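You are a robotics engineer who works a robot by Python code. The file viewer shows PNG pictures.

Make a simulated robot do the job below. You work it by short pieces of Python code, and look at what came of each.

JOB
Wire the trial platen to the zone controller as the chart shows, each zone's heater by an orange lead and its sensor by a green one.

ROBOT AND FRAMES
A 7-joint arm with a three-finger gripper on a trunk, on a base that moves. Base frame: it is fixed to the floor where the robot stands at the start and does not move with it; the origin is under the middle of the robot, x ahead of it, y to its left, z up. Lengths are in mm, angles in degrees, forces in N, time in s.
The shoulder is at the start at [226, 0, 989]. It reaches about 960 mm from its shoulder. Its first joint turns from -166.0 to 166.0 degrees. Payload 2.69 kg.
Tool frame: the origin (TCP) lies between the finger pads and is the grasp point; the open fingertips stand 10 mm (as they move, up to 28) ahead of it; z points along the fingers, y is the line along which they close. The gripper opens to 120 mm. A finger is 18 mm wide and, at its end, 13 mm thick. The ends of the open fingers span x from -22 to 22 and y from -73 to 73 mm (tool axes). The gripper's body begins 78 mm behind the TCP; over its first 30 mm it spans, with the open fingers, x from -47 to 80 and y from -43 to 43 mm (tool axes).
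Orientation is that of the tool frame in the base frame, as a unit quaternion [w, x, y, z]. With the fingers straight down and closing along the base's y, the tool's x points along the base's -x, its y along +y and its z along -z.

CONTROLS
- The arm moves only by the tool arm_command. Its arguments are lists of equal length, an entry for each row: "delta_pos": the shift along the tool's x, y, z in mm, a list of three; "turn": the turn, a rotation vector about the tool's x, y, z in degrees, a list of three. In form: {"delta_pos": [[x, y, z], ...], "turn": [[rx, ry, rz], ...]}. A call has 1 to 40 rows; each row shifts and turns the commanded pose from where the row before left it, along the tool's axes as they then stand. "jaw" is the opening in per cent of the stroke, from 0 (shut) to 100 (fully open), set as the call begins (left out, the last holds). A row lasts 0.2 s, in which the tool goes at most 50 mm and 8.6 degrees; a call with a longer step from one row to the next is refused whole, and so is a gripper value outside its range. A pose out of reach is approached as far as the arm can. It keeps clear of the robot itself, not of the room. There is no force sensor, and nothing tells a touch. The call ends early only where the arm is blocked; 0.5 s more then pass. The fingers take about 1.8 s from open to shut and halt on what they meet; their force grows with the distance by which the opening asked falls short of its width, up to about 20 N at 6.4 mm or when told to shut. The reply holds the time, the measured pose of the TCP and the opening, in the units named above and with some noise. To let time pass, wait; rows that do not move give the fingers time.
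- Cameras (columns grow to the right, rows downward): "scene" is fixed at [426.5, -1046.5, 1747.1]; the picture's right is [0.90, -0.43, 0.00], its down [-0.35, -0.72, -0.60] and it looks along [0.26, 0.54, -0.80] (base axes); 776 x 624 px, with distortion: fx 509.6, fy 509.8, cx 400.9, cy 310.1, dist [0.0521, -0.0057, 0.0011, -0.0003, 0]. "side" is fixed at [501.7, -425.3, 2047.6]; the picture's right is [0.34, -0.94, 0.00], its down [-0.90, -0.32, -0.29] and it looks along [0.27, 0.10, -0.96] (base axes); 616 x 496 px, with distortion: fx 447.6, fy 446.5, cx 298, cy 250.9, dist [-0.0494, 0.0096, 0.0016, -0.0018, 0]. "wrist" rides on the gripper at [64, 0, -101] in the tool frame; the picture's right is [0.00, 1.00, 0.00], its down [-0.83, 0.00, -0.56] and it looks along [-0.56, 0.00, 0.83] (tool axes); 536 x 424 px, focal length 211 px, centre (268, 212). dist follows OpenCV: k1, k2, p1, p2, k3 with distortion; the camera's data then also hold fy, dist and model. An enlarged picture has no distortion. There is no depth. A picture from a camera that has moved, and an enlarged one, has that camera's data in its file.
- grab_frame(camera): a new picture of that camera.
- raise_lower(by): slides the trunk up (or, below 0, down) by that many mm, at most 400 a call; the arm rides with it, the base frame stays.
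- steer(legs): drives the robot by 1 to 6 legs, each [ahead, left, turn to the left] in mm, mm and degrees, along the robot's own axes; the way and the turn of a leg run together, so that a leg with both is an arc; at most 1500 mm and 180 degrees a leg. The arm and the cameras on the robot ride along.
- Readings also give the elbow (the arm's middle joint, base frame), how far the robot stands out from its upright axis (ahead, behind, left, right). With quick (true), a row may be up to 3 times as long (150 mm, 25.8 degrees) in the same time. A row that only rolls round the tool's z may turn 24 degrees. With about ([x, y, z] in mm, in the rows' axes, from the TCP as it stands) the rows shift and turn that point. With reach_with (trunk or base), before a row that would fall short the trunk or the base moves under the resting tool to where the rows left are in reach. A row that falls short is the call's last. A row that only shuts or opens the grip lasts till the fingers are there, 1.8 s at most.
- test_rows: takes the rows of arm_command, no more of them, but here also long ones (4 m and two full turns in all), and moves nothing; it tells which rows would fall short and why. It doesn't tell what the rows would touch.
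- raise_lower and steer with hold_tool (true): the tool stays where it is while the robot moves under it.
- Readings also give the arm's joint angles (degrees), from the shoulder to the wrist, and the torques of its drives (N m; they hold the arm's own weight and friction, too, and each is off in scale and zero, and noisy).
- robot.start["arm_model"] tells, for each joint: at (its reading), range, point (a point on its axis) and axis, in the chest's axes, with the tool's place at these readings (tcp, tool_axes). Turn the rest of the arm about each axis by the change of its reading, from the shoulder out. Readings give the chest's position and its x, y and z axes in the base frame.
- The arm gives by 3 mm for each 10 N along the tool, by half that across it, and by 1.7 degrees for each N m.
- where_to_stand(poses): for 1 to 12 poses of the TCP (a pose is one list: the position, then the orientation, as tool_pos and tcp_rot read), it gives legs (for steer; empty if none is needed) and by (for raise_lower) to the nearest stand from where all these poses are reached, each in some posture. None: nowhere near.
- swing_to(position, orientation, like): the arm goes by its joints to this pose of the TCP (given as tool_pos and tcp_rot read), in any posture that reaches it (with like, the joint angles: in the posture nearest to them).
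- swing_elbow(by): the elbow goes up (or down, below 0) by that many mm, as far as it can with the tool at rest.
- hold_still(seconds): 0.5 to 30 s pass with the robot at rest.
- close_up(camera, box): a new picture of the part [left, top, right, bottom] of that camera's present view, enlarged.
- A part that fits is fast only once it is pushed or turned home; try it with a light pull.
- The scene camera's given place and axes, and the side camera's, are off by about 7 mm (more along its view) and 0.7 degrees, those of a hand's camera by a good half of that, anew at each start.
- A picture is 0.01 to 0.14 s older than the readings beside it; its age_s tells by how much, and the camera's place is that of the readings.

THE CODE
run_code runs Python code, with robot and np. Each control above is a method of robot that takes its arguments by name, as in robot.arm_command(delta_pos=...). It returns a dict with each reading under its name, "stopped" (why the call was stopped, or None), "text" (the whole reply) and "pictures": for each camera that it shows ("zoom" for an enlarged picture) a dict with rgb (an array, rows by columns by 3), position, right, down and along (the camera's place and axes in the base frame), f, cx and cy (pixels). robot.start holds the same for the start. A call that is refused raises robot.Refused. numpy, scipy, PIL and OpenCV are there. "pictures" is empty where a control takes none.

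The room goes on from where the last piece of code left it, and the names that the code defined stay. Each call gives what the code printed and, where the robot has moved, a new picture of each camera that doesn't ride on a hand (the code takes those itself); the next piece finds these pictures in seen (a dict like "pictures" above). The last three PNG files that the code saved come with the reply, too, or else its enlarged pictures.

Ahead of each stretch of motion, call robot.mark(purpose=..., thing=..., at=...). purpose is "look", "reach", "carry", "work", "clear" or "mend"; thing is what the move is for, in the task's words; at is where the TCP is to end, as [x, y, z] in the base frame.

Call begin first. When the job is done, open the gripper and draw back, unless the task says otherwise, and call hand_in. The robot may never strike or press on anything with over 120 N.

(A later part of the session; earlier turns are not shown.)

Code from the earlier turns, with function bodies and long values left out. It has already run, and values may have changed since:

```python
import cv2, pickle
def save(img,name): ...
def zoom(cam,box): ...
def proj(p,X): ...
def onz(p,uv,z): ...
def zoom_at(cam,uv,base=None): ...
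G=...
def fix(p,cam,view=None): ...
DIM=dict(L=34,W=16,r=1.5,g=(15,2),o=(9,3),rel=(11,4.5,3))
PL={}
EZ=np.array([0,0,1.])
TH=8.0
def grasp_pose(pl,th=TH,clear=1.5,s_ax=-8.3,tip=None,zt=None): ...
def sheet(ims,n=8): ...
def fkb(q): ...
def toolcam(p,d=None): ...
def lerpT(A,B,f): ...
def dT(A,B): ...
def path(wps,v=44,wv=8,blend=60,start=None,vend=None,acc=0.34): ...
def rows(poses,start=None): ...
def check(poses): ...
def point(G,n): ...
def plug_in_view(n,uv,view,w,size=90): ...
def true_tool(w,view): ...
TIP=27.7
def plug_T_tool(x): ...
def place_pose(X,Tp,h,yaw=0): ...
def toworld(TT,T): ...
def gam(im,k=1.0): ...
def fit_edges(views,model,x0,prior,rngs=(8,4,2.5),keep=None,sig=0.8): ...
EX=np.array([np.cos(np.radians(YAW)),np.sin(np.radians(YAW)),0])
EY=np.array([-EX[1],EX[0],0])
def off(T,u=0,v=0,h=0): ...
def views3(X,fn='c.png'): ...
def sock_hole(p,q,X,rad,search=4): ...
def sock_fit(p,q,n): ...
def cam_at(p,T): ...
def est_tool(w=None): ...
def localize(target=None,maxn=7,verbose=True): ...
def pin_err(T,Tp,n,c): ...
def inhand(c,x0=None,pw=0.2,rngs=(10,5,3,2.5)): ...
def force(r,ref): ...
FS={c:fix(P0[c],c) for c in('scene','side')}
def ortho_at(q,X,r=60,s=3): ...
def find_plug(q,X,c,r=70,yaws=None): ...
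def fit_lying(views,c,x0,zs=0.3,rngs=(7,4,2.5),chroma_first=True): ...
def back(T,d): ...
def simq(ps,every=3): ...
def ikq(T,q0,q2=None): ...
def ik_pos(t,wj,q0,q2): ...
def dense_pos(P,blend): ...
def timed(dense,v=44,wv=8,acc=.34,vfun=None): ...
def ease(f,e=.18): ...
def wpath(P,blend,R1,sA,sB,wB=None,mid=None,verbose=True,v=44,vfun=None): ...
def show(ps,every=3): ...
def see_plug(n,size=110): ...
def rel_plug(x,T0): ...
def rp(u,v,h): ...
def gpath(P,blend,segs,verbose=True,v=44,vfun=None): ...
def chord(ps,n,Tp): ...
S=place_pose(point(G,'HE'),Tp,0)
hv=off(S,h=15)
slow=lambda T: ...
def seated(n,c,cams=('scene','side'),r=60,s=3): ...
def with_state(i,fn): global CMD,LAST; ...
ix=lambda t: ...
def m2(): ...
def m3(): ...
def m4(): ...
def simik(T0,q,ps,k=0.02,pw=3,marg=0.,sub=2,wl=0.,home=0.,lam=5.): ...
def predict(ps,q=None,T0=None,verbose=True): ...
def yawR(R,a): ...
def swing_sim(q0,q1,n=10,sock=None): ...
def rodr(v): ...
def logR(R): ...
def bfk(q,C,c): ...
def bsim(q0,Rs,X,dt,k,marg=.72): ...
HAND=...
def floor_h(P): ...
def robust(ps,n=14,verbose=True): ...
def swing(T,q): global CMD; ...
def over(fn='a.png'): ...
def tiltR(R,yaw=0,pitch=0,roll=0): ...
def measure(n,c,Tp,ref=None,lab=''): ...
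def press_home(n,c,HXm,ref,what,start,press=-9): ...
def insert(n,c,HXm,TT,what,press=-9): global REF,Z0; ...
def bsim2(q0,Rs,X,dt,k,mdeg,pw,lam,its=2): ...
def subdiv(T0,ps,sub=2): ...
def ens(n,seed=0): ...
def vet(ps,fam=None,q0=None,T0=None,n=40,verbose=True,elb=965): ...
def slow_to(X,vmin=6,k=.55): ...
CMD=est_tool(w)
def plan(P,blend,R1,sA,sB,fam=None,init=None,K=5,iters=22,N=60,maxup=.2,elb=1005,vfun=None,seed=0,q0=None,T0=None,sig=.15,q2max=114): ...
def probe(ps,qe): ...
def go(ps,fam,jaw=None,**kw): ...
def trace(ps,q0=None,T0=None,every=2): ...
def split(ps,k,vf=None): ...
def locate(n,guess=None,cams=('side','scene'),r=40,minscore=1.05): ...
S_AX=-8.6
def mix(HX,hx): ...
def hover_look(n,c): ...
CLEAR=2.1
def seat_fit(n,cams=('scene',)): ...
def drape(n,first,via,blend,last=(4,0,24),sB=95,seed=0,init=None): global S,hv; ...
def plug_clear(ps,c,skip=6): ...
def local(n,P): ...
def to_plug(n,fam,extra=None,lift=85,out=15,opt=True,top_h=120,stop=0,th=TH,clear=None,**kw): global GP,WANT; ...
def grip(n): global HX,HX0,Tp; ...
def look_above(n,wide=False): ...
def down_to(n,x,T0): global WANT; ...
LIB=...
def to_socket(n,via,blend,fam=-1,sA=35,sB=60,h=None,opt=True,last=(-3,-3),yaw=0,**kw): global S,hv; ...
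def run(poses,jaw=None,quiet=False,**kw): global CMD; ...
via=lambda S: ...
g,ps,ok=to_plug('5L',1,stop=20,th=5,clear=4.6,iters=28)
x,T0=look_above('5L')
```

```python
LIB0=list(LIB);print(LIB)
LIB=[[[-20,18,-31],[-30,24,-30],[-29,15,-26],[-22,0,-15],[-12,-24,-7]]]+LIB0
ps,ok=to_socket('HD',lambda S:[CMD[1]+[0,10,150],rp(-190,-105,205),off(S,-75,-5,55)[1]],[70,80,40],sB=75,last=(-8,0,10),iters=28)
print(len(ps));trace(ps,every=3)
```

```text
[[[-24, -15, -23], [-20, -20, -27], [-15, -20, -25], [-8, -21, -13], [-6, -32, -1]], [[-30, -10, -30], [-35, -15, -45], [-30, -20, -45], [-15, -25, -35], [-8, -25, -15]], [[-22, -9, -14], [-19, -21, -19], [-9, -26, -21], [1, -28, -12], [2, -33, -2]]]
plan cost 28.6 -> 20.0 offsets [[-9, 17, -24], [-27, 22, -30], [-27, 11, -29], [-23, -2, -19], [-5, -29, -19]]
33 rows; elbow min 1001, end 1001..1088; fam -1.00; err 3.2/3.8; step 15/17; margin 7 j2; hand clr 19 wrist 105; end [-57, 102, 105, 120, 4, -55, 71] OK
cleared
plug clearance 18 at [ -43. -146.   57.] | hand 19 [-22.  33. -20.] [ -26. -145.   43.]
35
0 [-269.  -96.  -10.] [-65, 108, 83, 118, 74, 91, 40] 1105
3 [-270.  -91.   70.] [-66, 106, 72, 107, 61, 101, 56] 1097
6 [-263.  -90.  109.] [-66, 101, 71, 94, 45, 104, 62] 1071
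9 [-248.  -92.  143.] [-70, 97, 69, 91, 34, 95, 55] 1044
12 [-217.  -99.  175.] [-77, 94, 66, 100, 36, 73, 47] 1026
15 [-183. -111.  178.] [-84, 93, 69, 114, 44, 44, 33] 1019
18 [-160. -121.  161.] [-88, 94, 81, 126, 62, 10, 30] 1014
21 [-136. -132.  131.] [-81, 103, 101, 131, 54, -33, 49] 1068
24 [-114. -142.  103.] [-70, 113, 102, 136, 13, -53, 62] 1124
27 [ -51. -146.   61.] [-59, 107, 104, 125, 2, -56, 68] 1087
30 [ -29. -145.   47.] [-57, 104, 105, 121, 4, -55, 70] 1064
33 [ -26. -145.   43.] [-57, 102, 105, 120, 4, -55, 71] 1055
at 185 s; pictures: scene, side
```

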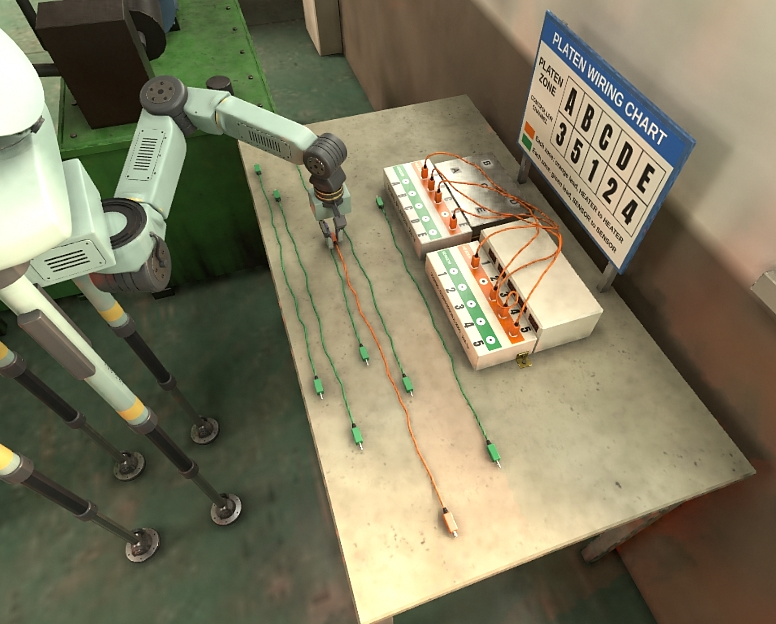

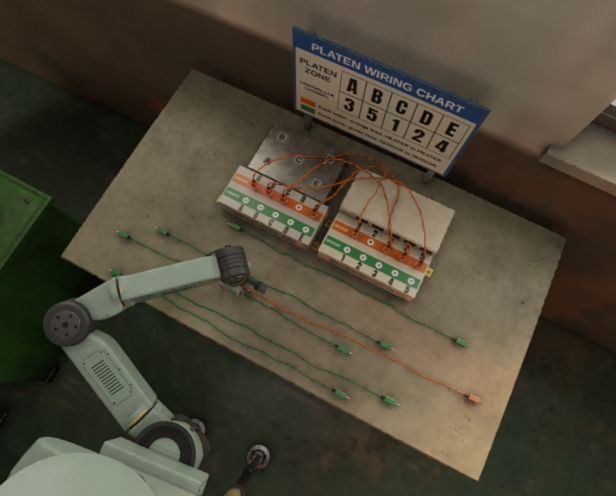

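```python
robot.mark(purpose='carry',thing='orange lead to platen zone D heater socket',at=S[1].tolist())
r=go(ps,-1)
TT,HXm=hover_look('HD','o')
```

```text
t 191.6 pos [926.5, -254.9, 917.7] w 13.9 q [-57, 102, 104, 120, 4, -54, 72] elbow [499, 60, 1049] chest z 986.0 stop None
   meas-cmd [ 0.1  0.7 -2.9] rot(tool) [-0.17, -0.22, 0.08]
sockets [('HD', 60), ('SD', 79), ('SB', 83), ('SA', 64)] max res 0.7 shift [-2.35, 0.69, -1.79, -0.02, 0.04, -0.06]
in hand [-0.73, -0.1, 2.85, -0.0, -3.07, -0.1] 0.29 47
HXm [-0.25, -0.1, 2.0, 0.01, -3.07, -0.2] tip [0.06, 0.71, 3.0] tool-cmd [-1.3  1.3 -3.9]
at 192 s; pictures: scene, side, a.png
```

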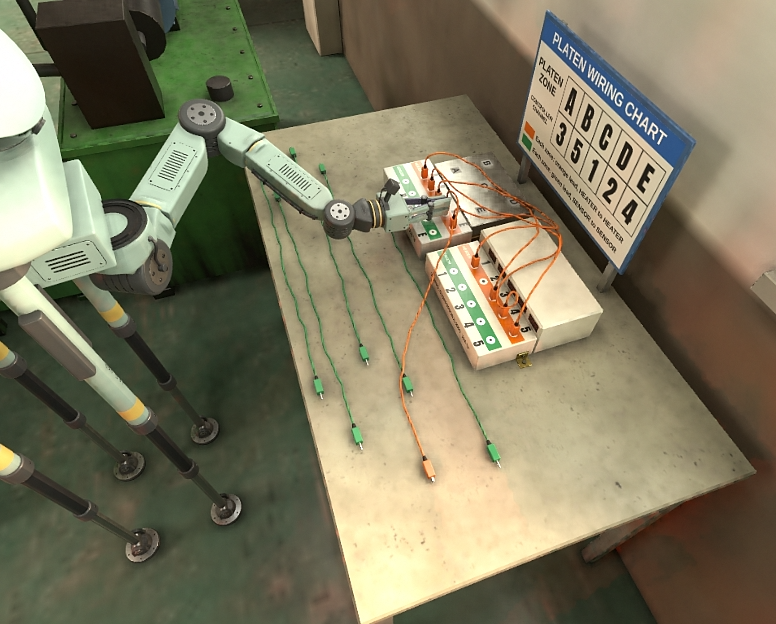

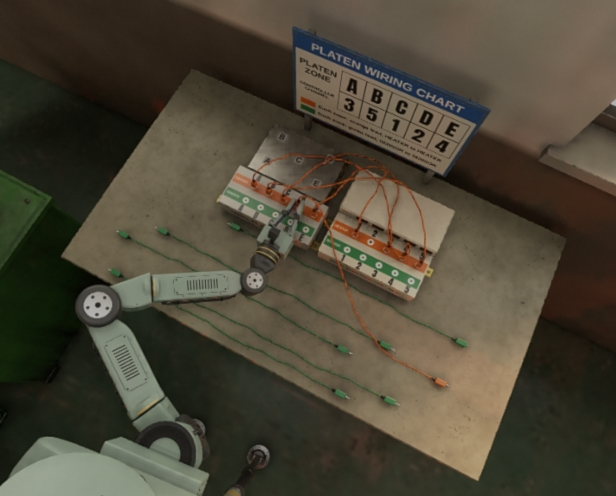

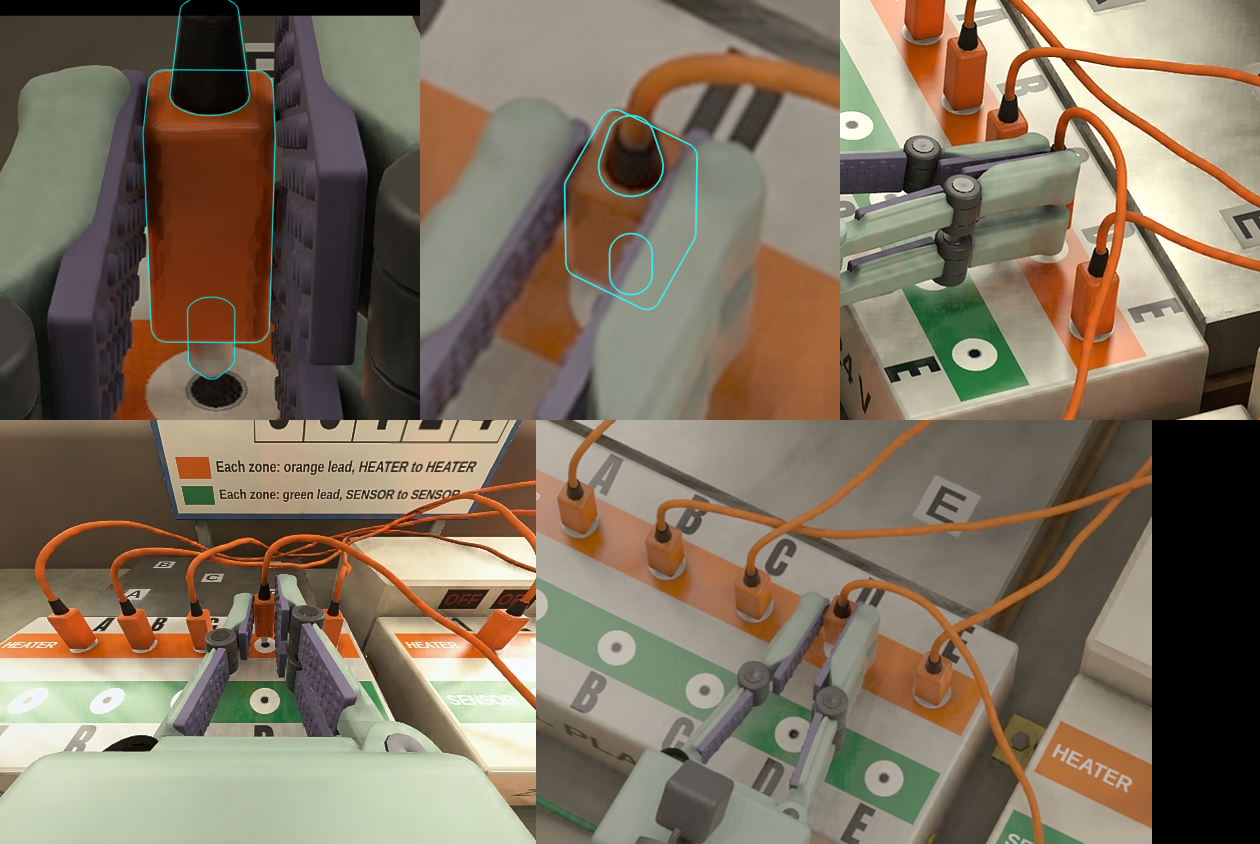

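```python
ok=insert('HD','o',HXm,TT,'orange plug in heater socket D')
ims=locate('5R',onz(FS['side'],(441,383),G['zp'][0]));ims+=locate('4R');save(sheet(ims),'a.png')
if ok:
    g,ps,ok2=to_plug('5R',-1,opt=False);print(ok2,check(ps))
```

```text
entered tip [-0.44, -0.04, -2.62] face [-0.47, -0.05, 7.38] n 3 F [-0.2 -1.1  3.9]
in hand [-0.71, -0.1, 2.82, 0.0, -3.06, -0.06] 0.27 49
pressed tip [-0.29, 0.15, -9.73] face [-0.42, 0.11, 0.27] n 3 F [-0.1 -0.3 12.4]
pulled tip [-0.41, 0.14, -9.25] face [-0.35, 0.13, 0.75] n 3 F [ 0.9 -2.5 -4. ]
HOLDS
5R scores [1.34, 1.25] [627.7, -775.1, 824.6, 262.5] row [-251.1 -700.3] moved [12.3 94.6] 0.23 177
4R scores [1.16, 1.1] [671.5, -607.0, 824.6, 261.8] row [-230.6 -527.8] moved [0.8 0.2] 0.17 126
27 rows; elbow min 1016, end 1016..1036; fam -1.00; err 1.1/1.2; step 13/14; margin 2 j6; hand clr 10 wrist 96; end [21, 96, 83, 68, -94, -91, 8] OK
True every row is in reach
at 195 s; pictures: scene, side, a.png
```

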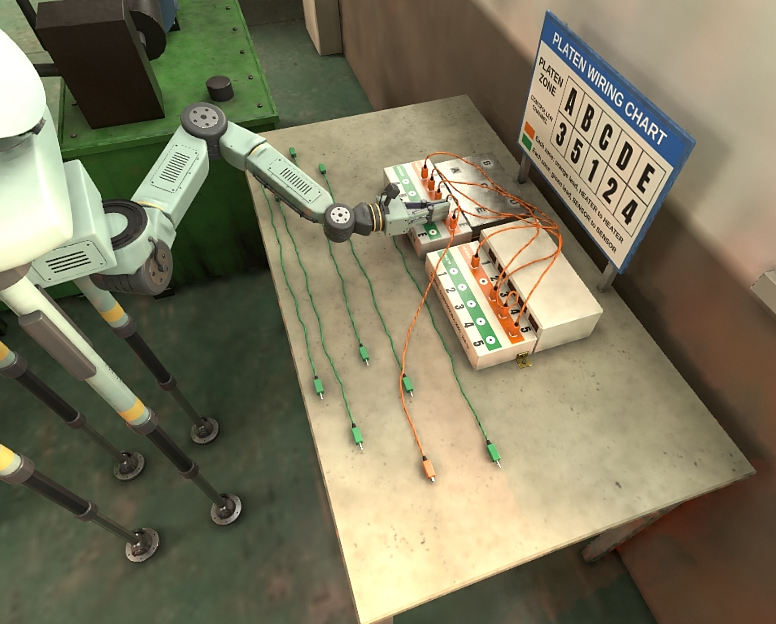

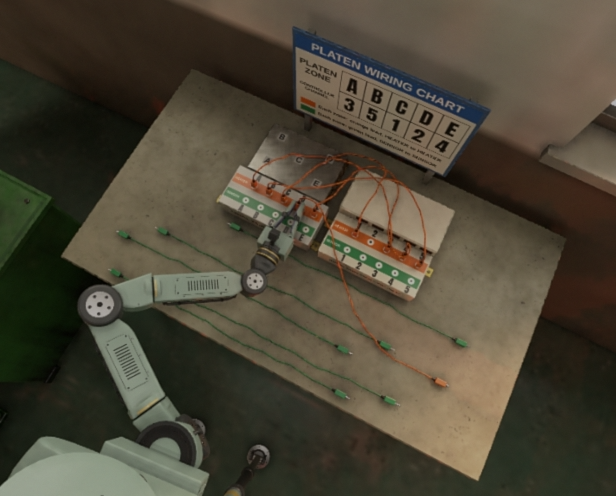

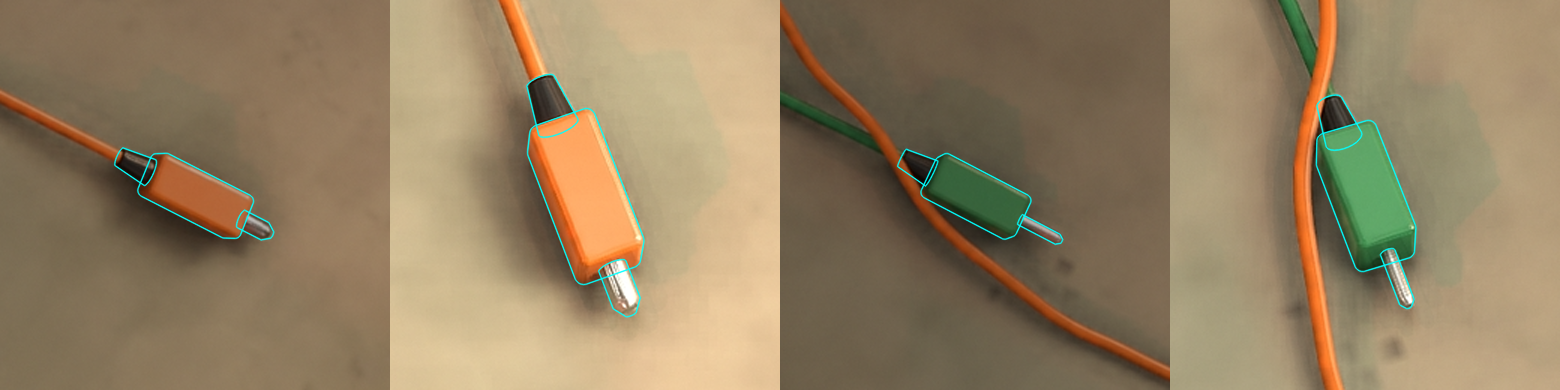

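```python
g,ps,ok2=to_plug('5R',-1,opt=True,iters=18);assert ok2
robot.mark(purpose='reach',thing='free plug of the zone D orange lead',at=g[1].tolist())
go(ps,-1,jaw=24)
grip('5R')
_=seat_fit('HD');_=seat_fit('H1')
```

```text
27 rows; elbow min 1016, end 1016..1036; fam -1.00; err 1.1/1.2; step 13/14; margin 2 j6; hand clr 10 wrist 96; end [21, 96, 83, 68, -94, -91, 8] OK
plan cost 15.9 -> 13.2 offsets [[-15, 10, 1], [-14, 14, -3], [-13, 12, -6], [-11, 10, -6], [-6, 5, -6]]
27 rows; elbow min 1031, end 1031..1041; fam -1.00; err 0.9/1.0; step 14/14; margin 10 j2; hand clr 10 wrist 96; end [20, 97, 85, 68, -96, -90, 8] OK
t 201.1 pos [627.4, -762.2, 851.0] w 24.2 q [21, 96, 84, 68, -95, -90, 8] elbow [595, -375, 1029] chest z 986.6 stop None
   meas-cmd [-1.9  0.8  0.8] rot(tool) [0.15, 0.19, 0.15]
5R seen [626.3, -774.2, 825.6, 262.4] vs fixed [-1.4, 0.9, 1.0, -0.1] 0.27 254 tool-cmd [-1.7  1.1  0.2]
rel [-0.61, 0.3, -0.19, -0.01, -0.16, -0.03] vs wanted [-0.3  0.3 -0.8 -0.  -0.2 -0. ]
t 201.8 pos [628.8, -762.0, 850.9] w 14.0 q [20, 96, 84, 68, -95, -90, 8] elbow [594, -372, 1032] chest z 986.6 stop None
   meas-cmd [-0.5  1.   0.7] rot(tool) [0.12, -0.13, -0.01]
in hand [-1.97, -0.1, 1.19, 0.01, -0.14, -0.03] 0.1 48
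HX [-1.4, -0.1, 0.18, 0.01, -0.14, -0.03]
HD gap 0.26 yaw -0.5 0.21 86
H1 gap 0.02 yaw -0.1 0.11 89
at 202 s; pictures: scene, side, a.png
```

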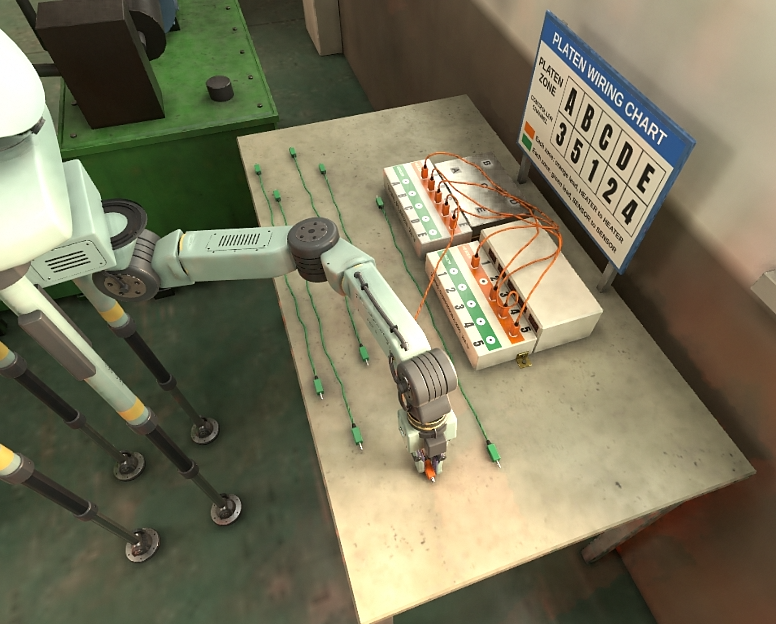

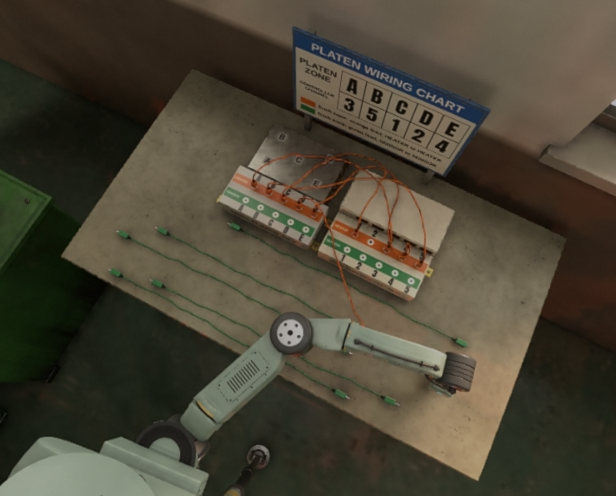

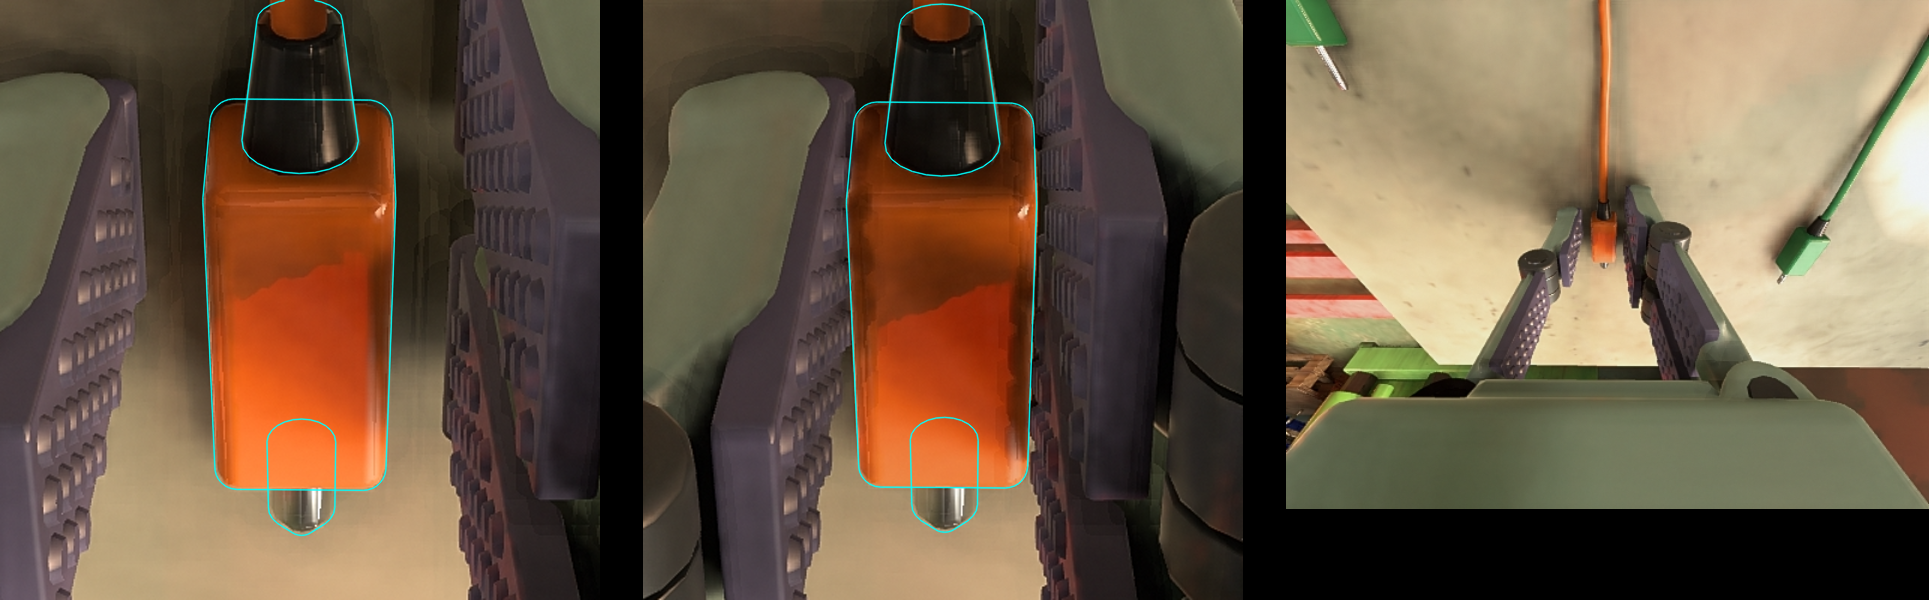

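```python
def omask(rgb):
    r,g_,b=[rgb[...,i].astype(float) for i in range(3)]
    return (r>1.45*g_)&(r>2.0*b)&(r>90)
va=fix(zoom('side',[310,140,440,260]),'side');vb=fix(zoom('scene',[450,190,590,330]),'scene')
U,V,H=np.meshgrid(np.arange(-20,200,2.),np.arange(-530,-260,2.),np.arange(36,200,2.),indexing='ij')
Pw=point(G,'HA')+U.reshape(-1,1)*EX+V.reshape(-1,1)*EY+H.reshape(-1,1)*EZ
m=np.ones(len(Pw),bool)
for v in (va,vb):
    q=np.round(proj(v,Pw)).astype(int);M=omask(v['rgb']);ins=(q[:,0]>=0)&(q[:,0]<M.shape[1])&(q[:,1]>=0)&(q[:,1]<M.shape[0])
    m&=ins;m[m]&=M[q[m,1],q[m,0]]
m=m.reshape(U.shape);hm=np.where(m,H,0).max(2)
img=cv2.applyColorMap((hm/200*255).astype(np.uint8),cv2.COLORMAP_JET)[::-1,::-1,::-1];img=cv2.resize(img,None,fx=4,fy=4,interpolation=cv2.INTER_NEAREST)
save(sheet([va['rgb'],vb['rgb']]),'a.png');save(img,'b.png')
for u0 in range(0,200,20):
    i=(u0+20)//2;row=hm[i];js=np.nonzero(row)[0];print(u0,[(int(V[0,j,0]),int(row[j])) for j in js[::2]])
```

```text
0 [(-514, 60), (-484, 174), (-478, 38), (-474, 38), (-470, 74), (-466, 74), (-462, 46), (-452, 114), (-430, 38), (-426, 40), (-420, 56), (-416, 54), (-392, 176), (-388, 172), (-334, 40), (-330, 38), (-324, 46), (-320, 170)]
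20 [(-500, 90), (-478, 166), (-470, 44), (-466, 54), (-462, 62), (-458, 60), (-414, 48), (-410, 38), (-406, 80), (-402, 66), (-386, 170), (-382, 198), (-374, 194), (-318, 154)]
40 [(-488, 106), (-468, 156), (-404, 54), (-398, 42), (-394, 86), (-390, 74), (-382, 194), (-374, 154), (-368, 180), (-328, 198), (-324, 194), (-318, 142), (-314, 86)]
60 [(-472, 112), (-460, 146), (-432, 198), (-394, 46), (-390, 40), (-384, 94), (-380, 198), (-366, 142), (-360, 160), (-356, 166), (-350, 186), (-346, 192), (-328, 184), (-322, 136), (-318, 92), (-314, 84)]
80 [(-460, 112), (-456, 112), (-448, 132), (-422, 180), (-418, 182), (-414, 192), (-410, 198), (-386, 42), (-382, 150), (-378, 172), (-374, 190), (-368, 82), (-354, 126), (-350, 138), (-346, 150), (-340, 166), (-336, 172), (-326, 168), (-322, 126), (-318, 90)]
100 [(-444, 112), (-438, 120), (-434, 118), (-412, 160), (-408, 166), (-404, 170), (-400, 178), (-396, 176), (-384, 44), (-378, 140), (-374, 158), (-370, 168), (-356, 78), (-342, 120), (-336, 134), (-332, 142), (-328, 144), (-324, 152), (-320, 150), (-316, 148), (-286, 134), (-282, 132), (-278, 130), (-274, 128), (-270, 126), (-266, 122), (-262, 118)]
120 [(-426, 104), (-422, 110), (-406, 134), (-402, 136), (-398, 136), (-394, 146), (-390, 146), (-386, 152), (-382, 152), (-374, 122), (-370, 136), (-366, 144), (-344, 70), (-340, 70), (-332, 100), (-328, 98), (-324, 136), (-320, 134), (-316, 132), (-312, 130), (-308, 128), (-304, 126), (-300, 124), (-296, 114), (-292, 112), (-288, 108)]
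140 [(-408, 92), (-404, 98), (-400, 102), (-396, 106), (-392, 110), (-388, 112), (-384, 118), (-380, 118), (-376, 120), (-372, 120), (-368, 118), (-364, 124), (-360, 122), (-356, 124), (-352, 120), (-348, 112), (-344, 112), (-340, 110), (-336, 108), (-332, 106), (-328, 104), (-324, 116), (-320, 98), (-316, 98), (-312, 96), (-308, 92), (-304, 90), (-300, 86), (-296, 86), (-278, 100), (-274, 98), (-270, 50), (-266, 48), (-262, 46)]
160 [(-386, 74), (-382, 82), (-378, 84), (-374, 84), (-370, 84), (-366, 86), (-362, 84), (-358, 84), (-354, 92), (-350, 94), (-346, 100), (-342, 76), (-338, 74), (-334, 72), (-330, 70), (-326, 66), (-322, 96), (-318, 60), (-314, 60), (-310, 58), (-306, 56), (-302, 52), (-298, 48), (-294, 52), (-290, 54), (-286, 56), (-282, 58), (-278, 60), (-274, 58), (-270, 58), (-266, 78)]
180 [(-364, 48), (-360, 48), (-356, 50), (-352, 56), (-348, 62), (-344, 66), (-340, 68), (-336, 72), (-332, 74), (-328, 76), (-324, 74), (-320, 74), (-302, 70), (-296, 68), (-292, 66), (-288, 66), (-284, 64), (-280, 60), (-276, 58), (-264, 40)]
at 202 s; pictures: a.png, b.png
```

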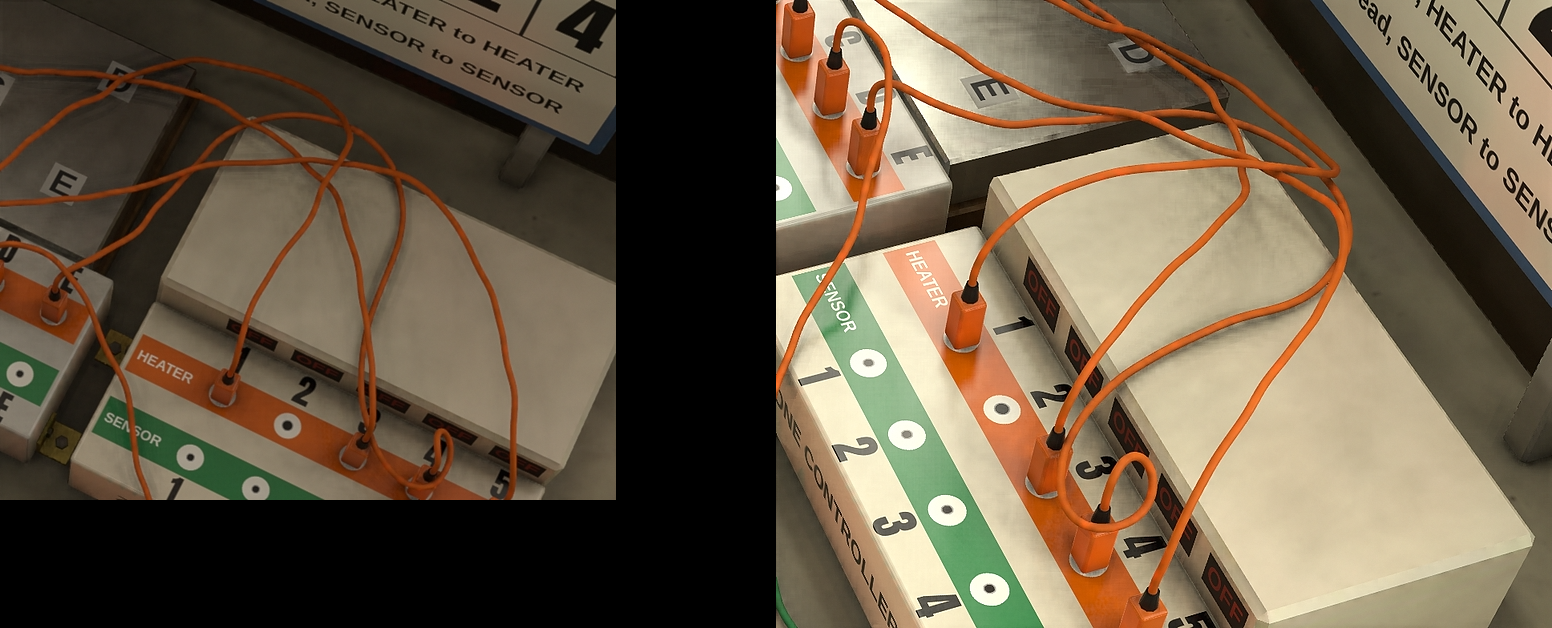

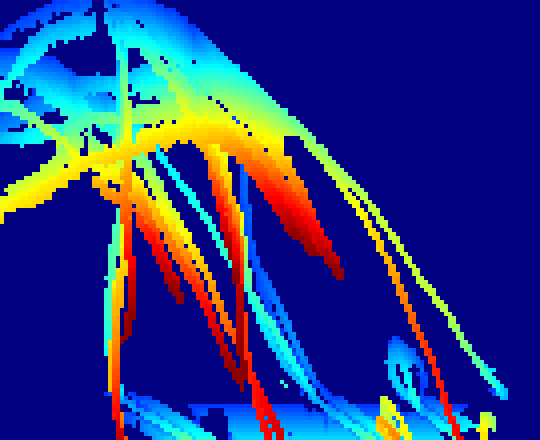

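```python
via=lambda S:[CMD[1]+[20,58,170],rp(-120,-360,490),rp(145,-235,505),rp(180,-358,290),off(S,100,0,150)[1],off(S,6,0,95)[1]]
ps,vf=drape('H2','HD',via,[90,130,100,90,60,35,8],last=(1,0,28),sB=150,init=[[-18, -13, 4], [-34, -18, 9], [-48, -26, 10], [-55, -31, 11], [-54, -40, 11], [-49, -39, 5], [-36, -22, -14]])
plug_clear(ps,'o');trace(ps,every=3)
```

```text
plan cost 24.1 -> 22.6 offsets [[-21, -17, 2], [-38, -22, 6], [-52, -29, 6], [-57, -37, 6], [-57, -42, 1], [-50, -37, -6], [-36, -19, -20]]
41 rows; elbow min 963, end 963..1096; fam -1.00; err 0.5/0.7; step 8/9; margin 3 j2; hand clr 23 wrist 119; end [-25, 99, 101, 113, -10, -78, 77] OK
every row is in reach chord 589
plug clearance 26 at [ -22. -370.   67.] | hand 23 [-22.  33. -20.] [ -24. -370.   45.]
0 [-250. -683.  -14.] [20, 97, 83, 68, -95, -91, 8] 1037
3 [-242. -643.   96.] [14, 106, 77, 72, -98, -96, 9] 1095
6 [-218. -581.  203.] [0, 114, 68, 87, -90, -93, 10] 1143
9 [-185. -505.  302.] [-12, 115, 57, 95, -78, -91, 15] 1154
12 [-150. -428.  402.] [-20, 114, 48, 97, -64, -88, 22] 1157
15 [ -80. -350.  478.] [-23, 115, 49, 90, -48, -81, 34] 1157
18 [  32. -288.  499.] [-21, 110, 56, 78, -28, -62, 44] 1131
21 [ 144. -263.  462.] [-14, 107, 66, 57, -17, -40, 55] 1106
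24 [ 168. -316.  363.] [-17, 103, 76, 60, -18, -23, 66] 1075
27 [ 160. -352.  286.] [-17, 109, 90, 66, -26, -32, 79] 1101
30 [  96. -367.  202.] [-19, 112, 96, 85, -28, -55, 87] 1118
33 [  -8. -370.  124.] [-25, 108, 96, 109, -20, -73, 81] 1094
36 [ -22. -370.   64.] [-25, 102, 100, 113, -12, -77, 78] 1054
39 [ -23. -370.   47.] [-25, 100, 101, 113, -10, -78, 77] 1041
at 202 s; pictures: scene, side
```

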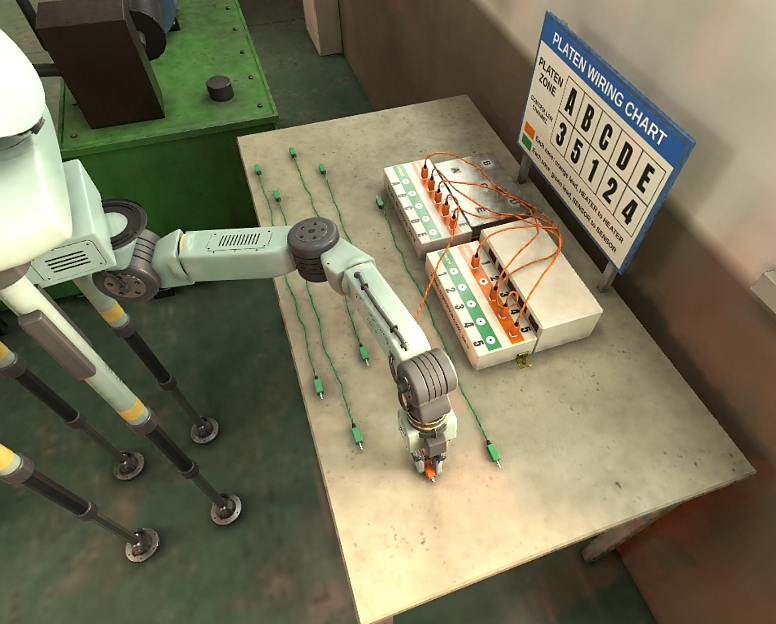

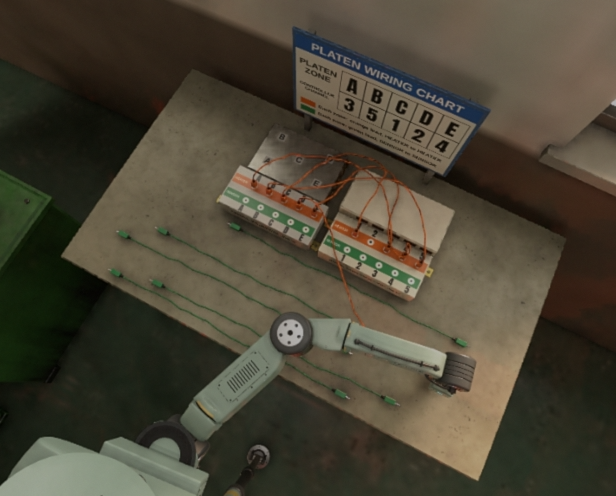

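```python
p1,p2=split(ps,28,vf)
robot.mark(purpose='carry',thing='orange lead of zone D to controller heater socket 2',at=S[1].tolist())
go(p1,-1,elb=955)
a=zoom('side',[220,80,460,290]);b=zoom('scene',[410,80,650,310])
save(sheet([gam(a['rgb']),b['rgb']]),'a.png')
```

```text
t 208.5 pos [1066.7, -489.8, 1134.0] w 14.5 q [-18, 111, 94, 72, -26, -39, 80] elbow [608, -144, 1111] chest z 987.0 stop None
   meas-cmd [-2.6  2.  -4. ] rot(tool) [0.04, 0.03, 0.02]
at 208 s; pictures: scene, side, a.png
```

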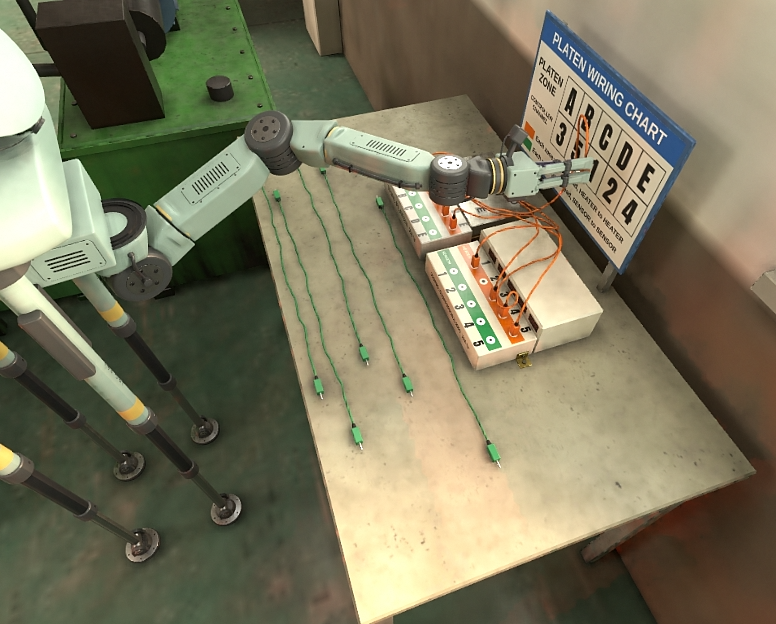

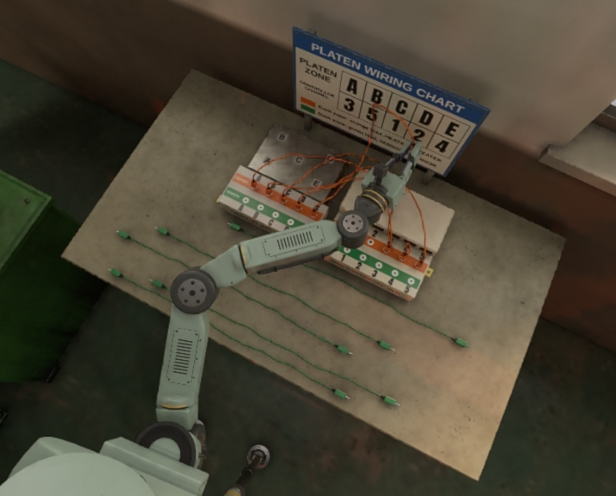

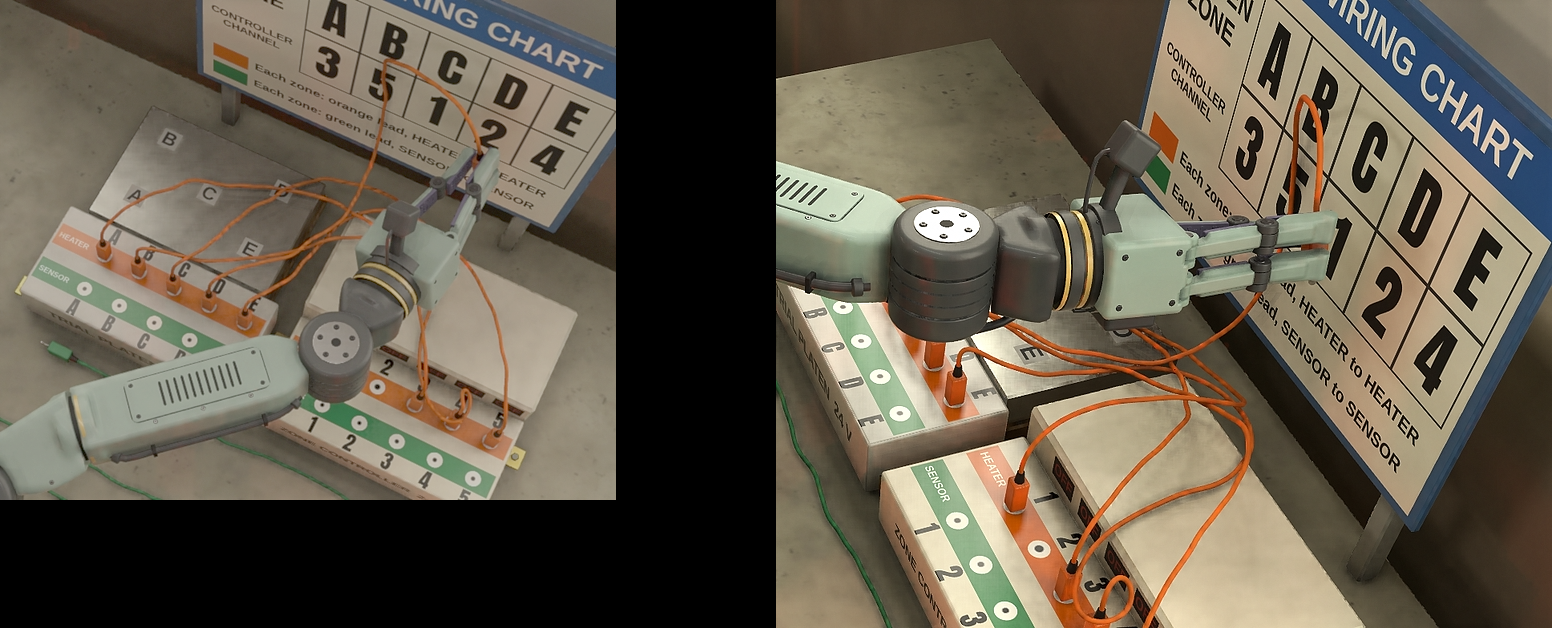

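```python
go(p2+[hv],-1,elb=955)
TT,HXm=hover_look('H2','o')
```

```text
t 211.5 pos [896.4, -476.9, 920.2] w 14.5 q [-24, 101, 103, 113, -10, -78, 75] elbow [615, -101, 1048] chest z 989.6 stop None
   meas-cmd [-1.8  1.5 -2.4] rot(tool) [0.12, -0.03, -0.01]
sockets [('S2', 84), ('H2', 60), ('S4', 88), ('S5', 89)] max res 0.2 shift [-0.64, -0.55, -1.85, 0.01, 0.02, 0.01]
in hand [-2.41, -0.1, 1.93, 0.03, -0.1, -0.3] 0.26 48
HXm [-1.42, -0.1, 0.17, 0.01, -0.14, -0.16] tip [-0.65, -0.44, 2.94] tool-cmd [-2.1  0.5 -3.8]
at 212 s; pictures: scene, side, a.png
```

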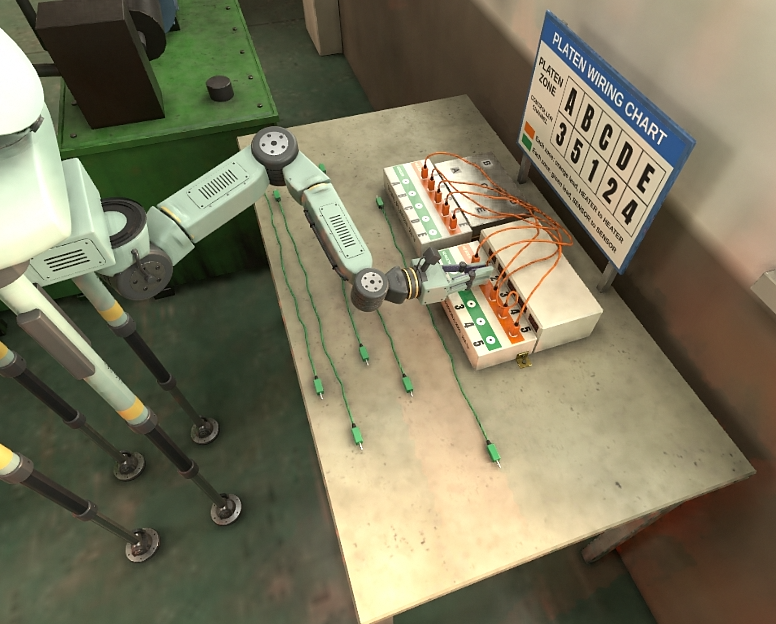

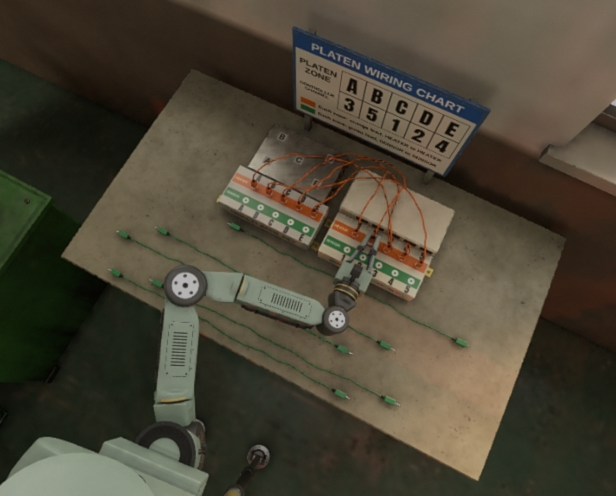

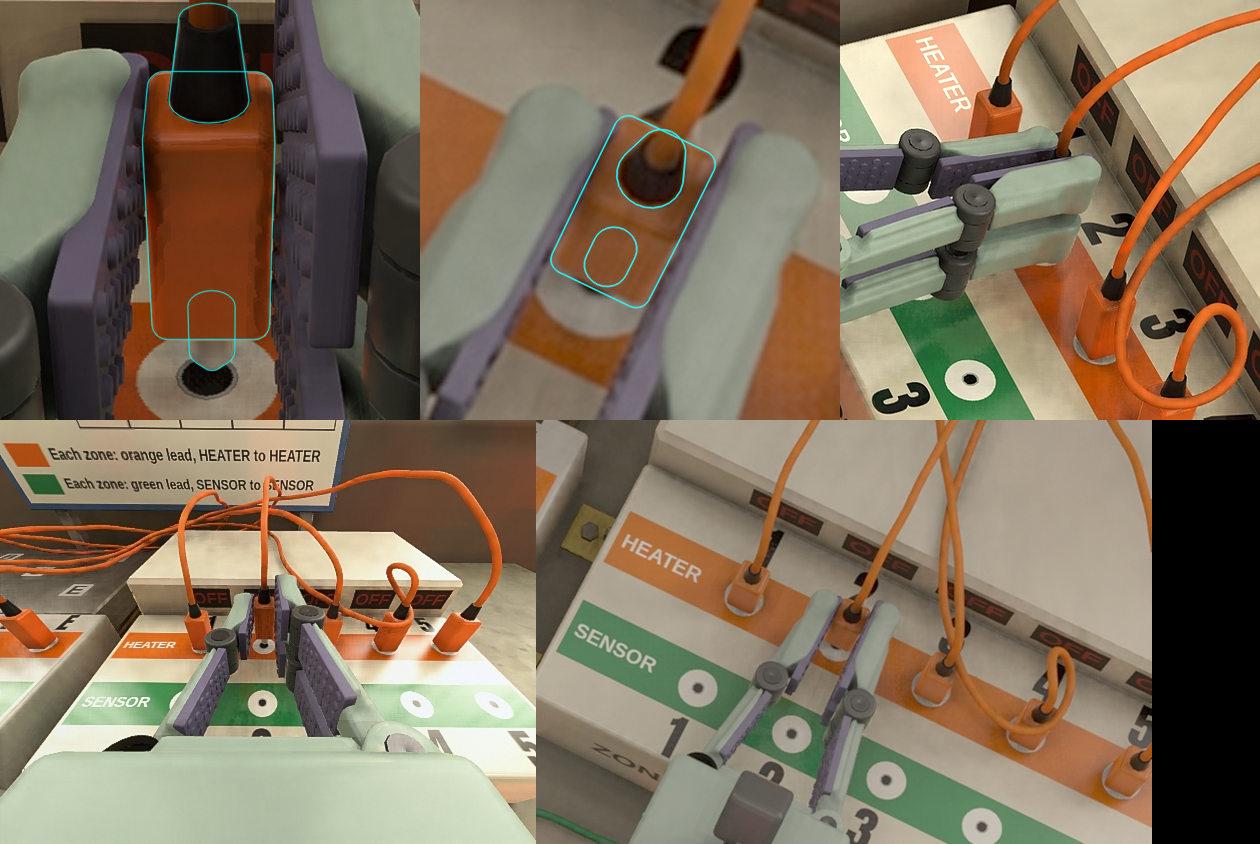

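```python
ok=insert('H2','o',HXm,TT,'orange plug in controller heater socket 2')
ims=[]
for n in ['1L','1R','4L','4R','6L','6R','9L','9R','10L','10R']:
    ims+=locate(n)[:1]
save(cv2.resize(sheet(ims,5),None,fx=.8,fy=.8),'a.png')
```

```text
entered tip [-0.65, 0.21, -3.41] face [-0.67, 0.24, 6.59] n 3 F [-3.6 -0.3  4.5]
in hand [-1.85, -0.1, 0.83, 0.02, -0.13, -0.36] 0.06 49
pressed tip [-0.12, -0.14, -9.97] face [-0.26, -0.09, 0.03] n 4 F [-3.1  1.  12.8]
pulled tip [-0.26, -0.09, -9.67] face [-0.21, -0.05, 0.33] n 4 F [ 2.2 -2.1 -3.1]
HOLDS
1L scores [1.45, 1.32] [851.6, -97.7, 824.5, 81.7] row [-121.7    1.3] moved [0.4 0.4] 0.27 130
1R scores [1.39, 1.4] [747.5, -801.2, 824.4, 261.5] row [-128.8 -709.8] moved [1.2 0.1] 0.32 174
4L scores [1.45, 1.3] [768.6, 98.0, 824.6, 81.7] row [-230.6  183.8] moved [0.2 0.6] 0.22 112
4R scores [1.35, 1.24] [671.5, -607.0, 824.7, 261.9] row [-230.7 -527.8] moved [-0. -0.] 0.18 157
6L scores [1.44, 0.38] [719.9, 202.7, 824.6, 81.7] row [-293.  281.] moved [-0.1  0.6] 0.18 50
6R scores [1.41, 1.24] [623.2, -502.2, 824.7, 261.7] row [-292.8 -430.6] moved [0.8 0.1] 0.42 137
9L scores [1.28, 1.32] [620.6, 46.7, 824.6, 83.1] row [-370.2  112.9] moved [-0.2  0. ] 0.28 102
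9R scores [1.43, 1.42] [538.3, -659.9, 824.6, 262.8] row [-355.4 -598.4] moved [0.6 0.1] 0.19 145
10L scores [1.41, 0.45] [608.3, 173.0, 824.6, 81.5] row [-399.6  236.3] moved [-0.1  0.1] 0.25 55
10R scores [1.39, 1.3] [511.3, -531.9, 824.6, 261.8] row [-399.5 -475.2] moved [ 0.6 -0.2] 0.27 158
at 215 s; pictures: scene, side, a.png
```

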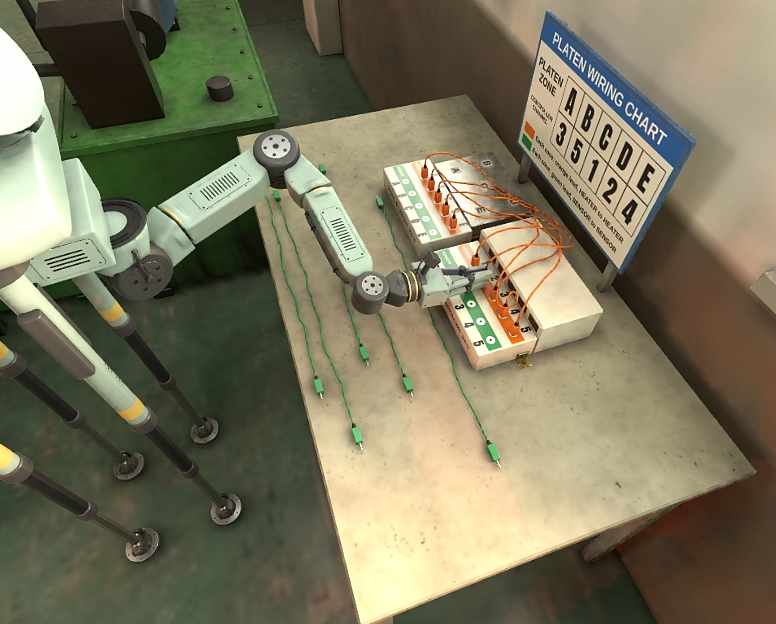

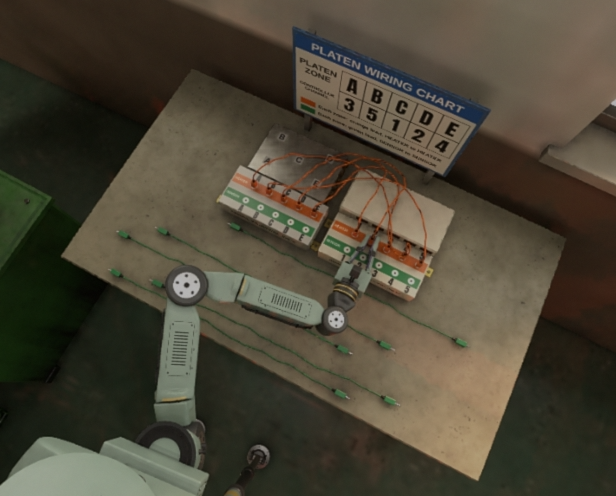

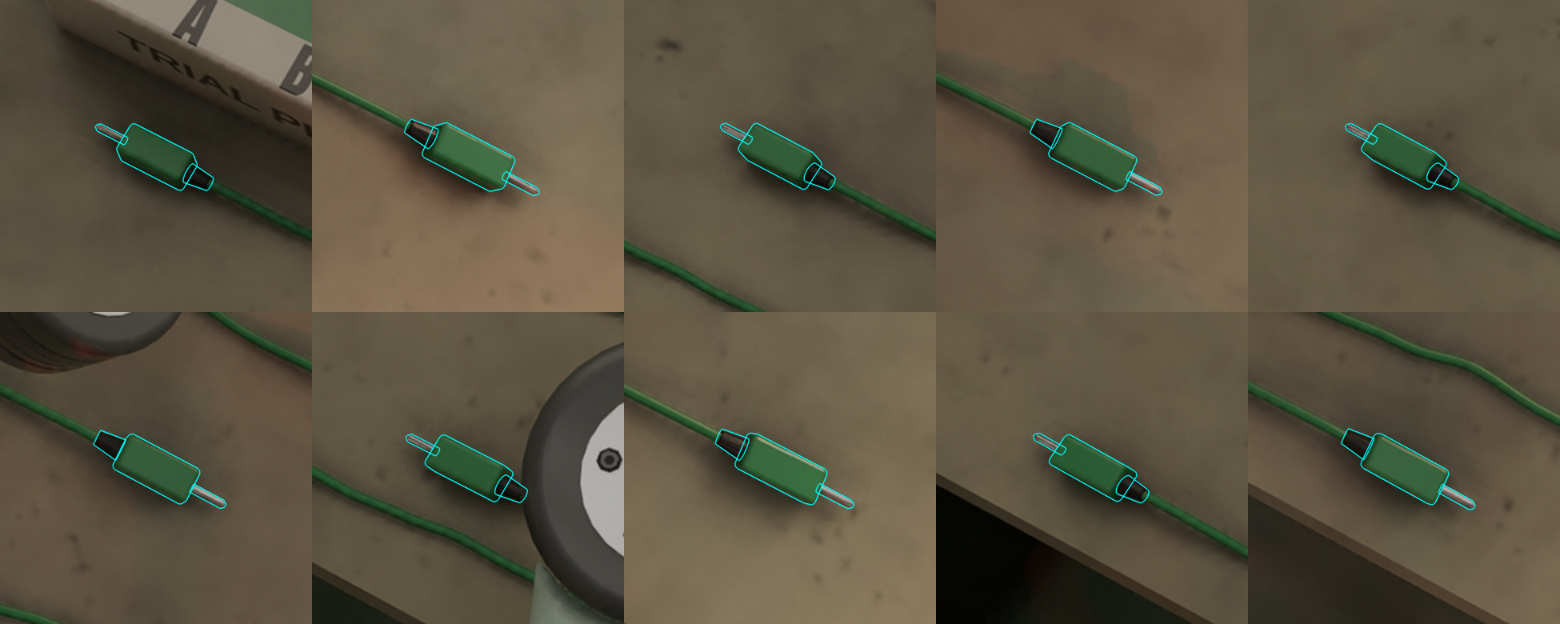

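```python
print(DIM,HAND.tolist(),TIP)
X=PL['1L'][:3]
a=fix(zoom_at('side',proj(FS['side'],X)[0]),'side');b=fix(zoom_at('scene',proj(FS['scene'],X)[0]),'scene')
def draw(v,lines,cols=((0,255,255),(255,0,255),(255,255,0),(0,0,255))):
    im=gam(v['rgb']).copy()
    for L,c in zip(lines,cols*5):
        q=proj(v,np.array(L));cv2.polylines(im,[np.round(q*16).astype(np.int32)],False,c,1,cv2.LINE_AA,4)
    return im
Ls=[[rp(-88,v,0) for v in(70,-60)],[rp(-88,v,-60) for v in(70,-60)]]
save(sheet([draw(a,Ls),draw(b,Ls)]),'a.png')
for xy in [(747,-801),(760,-730),(765,-700),(770,-660)]:
    gq=grasp_pose(np.array([xy[0],xy[1],824.6,261.]),8,2.1,-8.6);q,e=ikq(gq,np.array([21,96,84,68,-95,-90,8.]),96);print(xy,np.round(q),round(e,1))
```

```text
{'L': 30, 'W': 14, 'r': 1.85, 'g': (14, 1.7), 'o': (10, 2.9), 'rel': (10, 4.3, 3)} [[-47.0, 20.0, -90.0], [-47.0, -20.0, -90.0], [-47.0, 0.0, -135.0], [-25.0, 44.0, -78.0], [-25.0, -44.0, -78.0], [25.0, 44.0, -78.0], [25.0, -44.0, -78.0], [82.0, 15.0, -100.0], [82.0, -15.0, -100.0], [85.0, 0.0, -125.0], [-22.0, 33.0, -20.0], [22.0, 33.0, -20.0], [9.0, -33.0, -20.0], [-9.0, -33.0, -20.0]] 27.7
(747, -801) [ 43.  97.  83.  11. -90. -91.  44.] 4.4
(760, -730) [ 20.  96.  84.  47. -95. -92.  31.] 0.0
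(765, -700) [ 14.  96.  84.  55. -95. -91.  29.] 0.0
(770, -660) [  6.  96.  84.  63. -96. -91.  28.] 0.0
at 215 s; pictures: a.png
```

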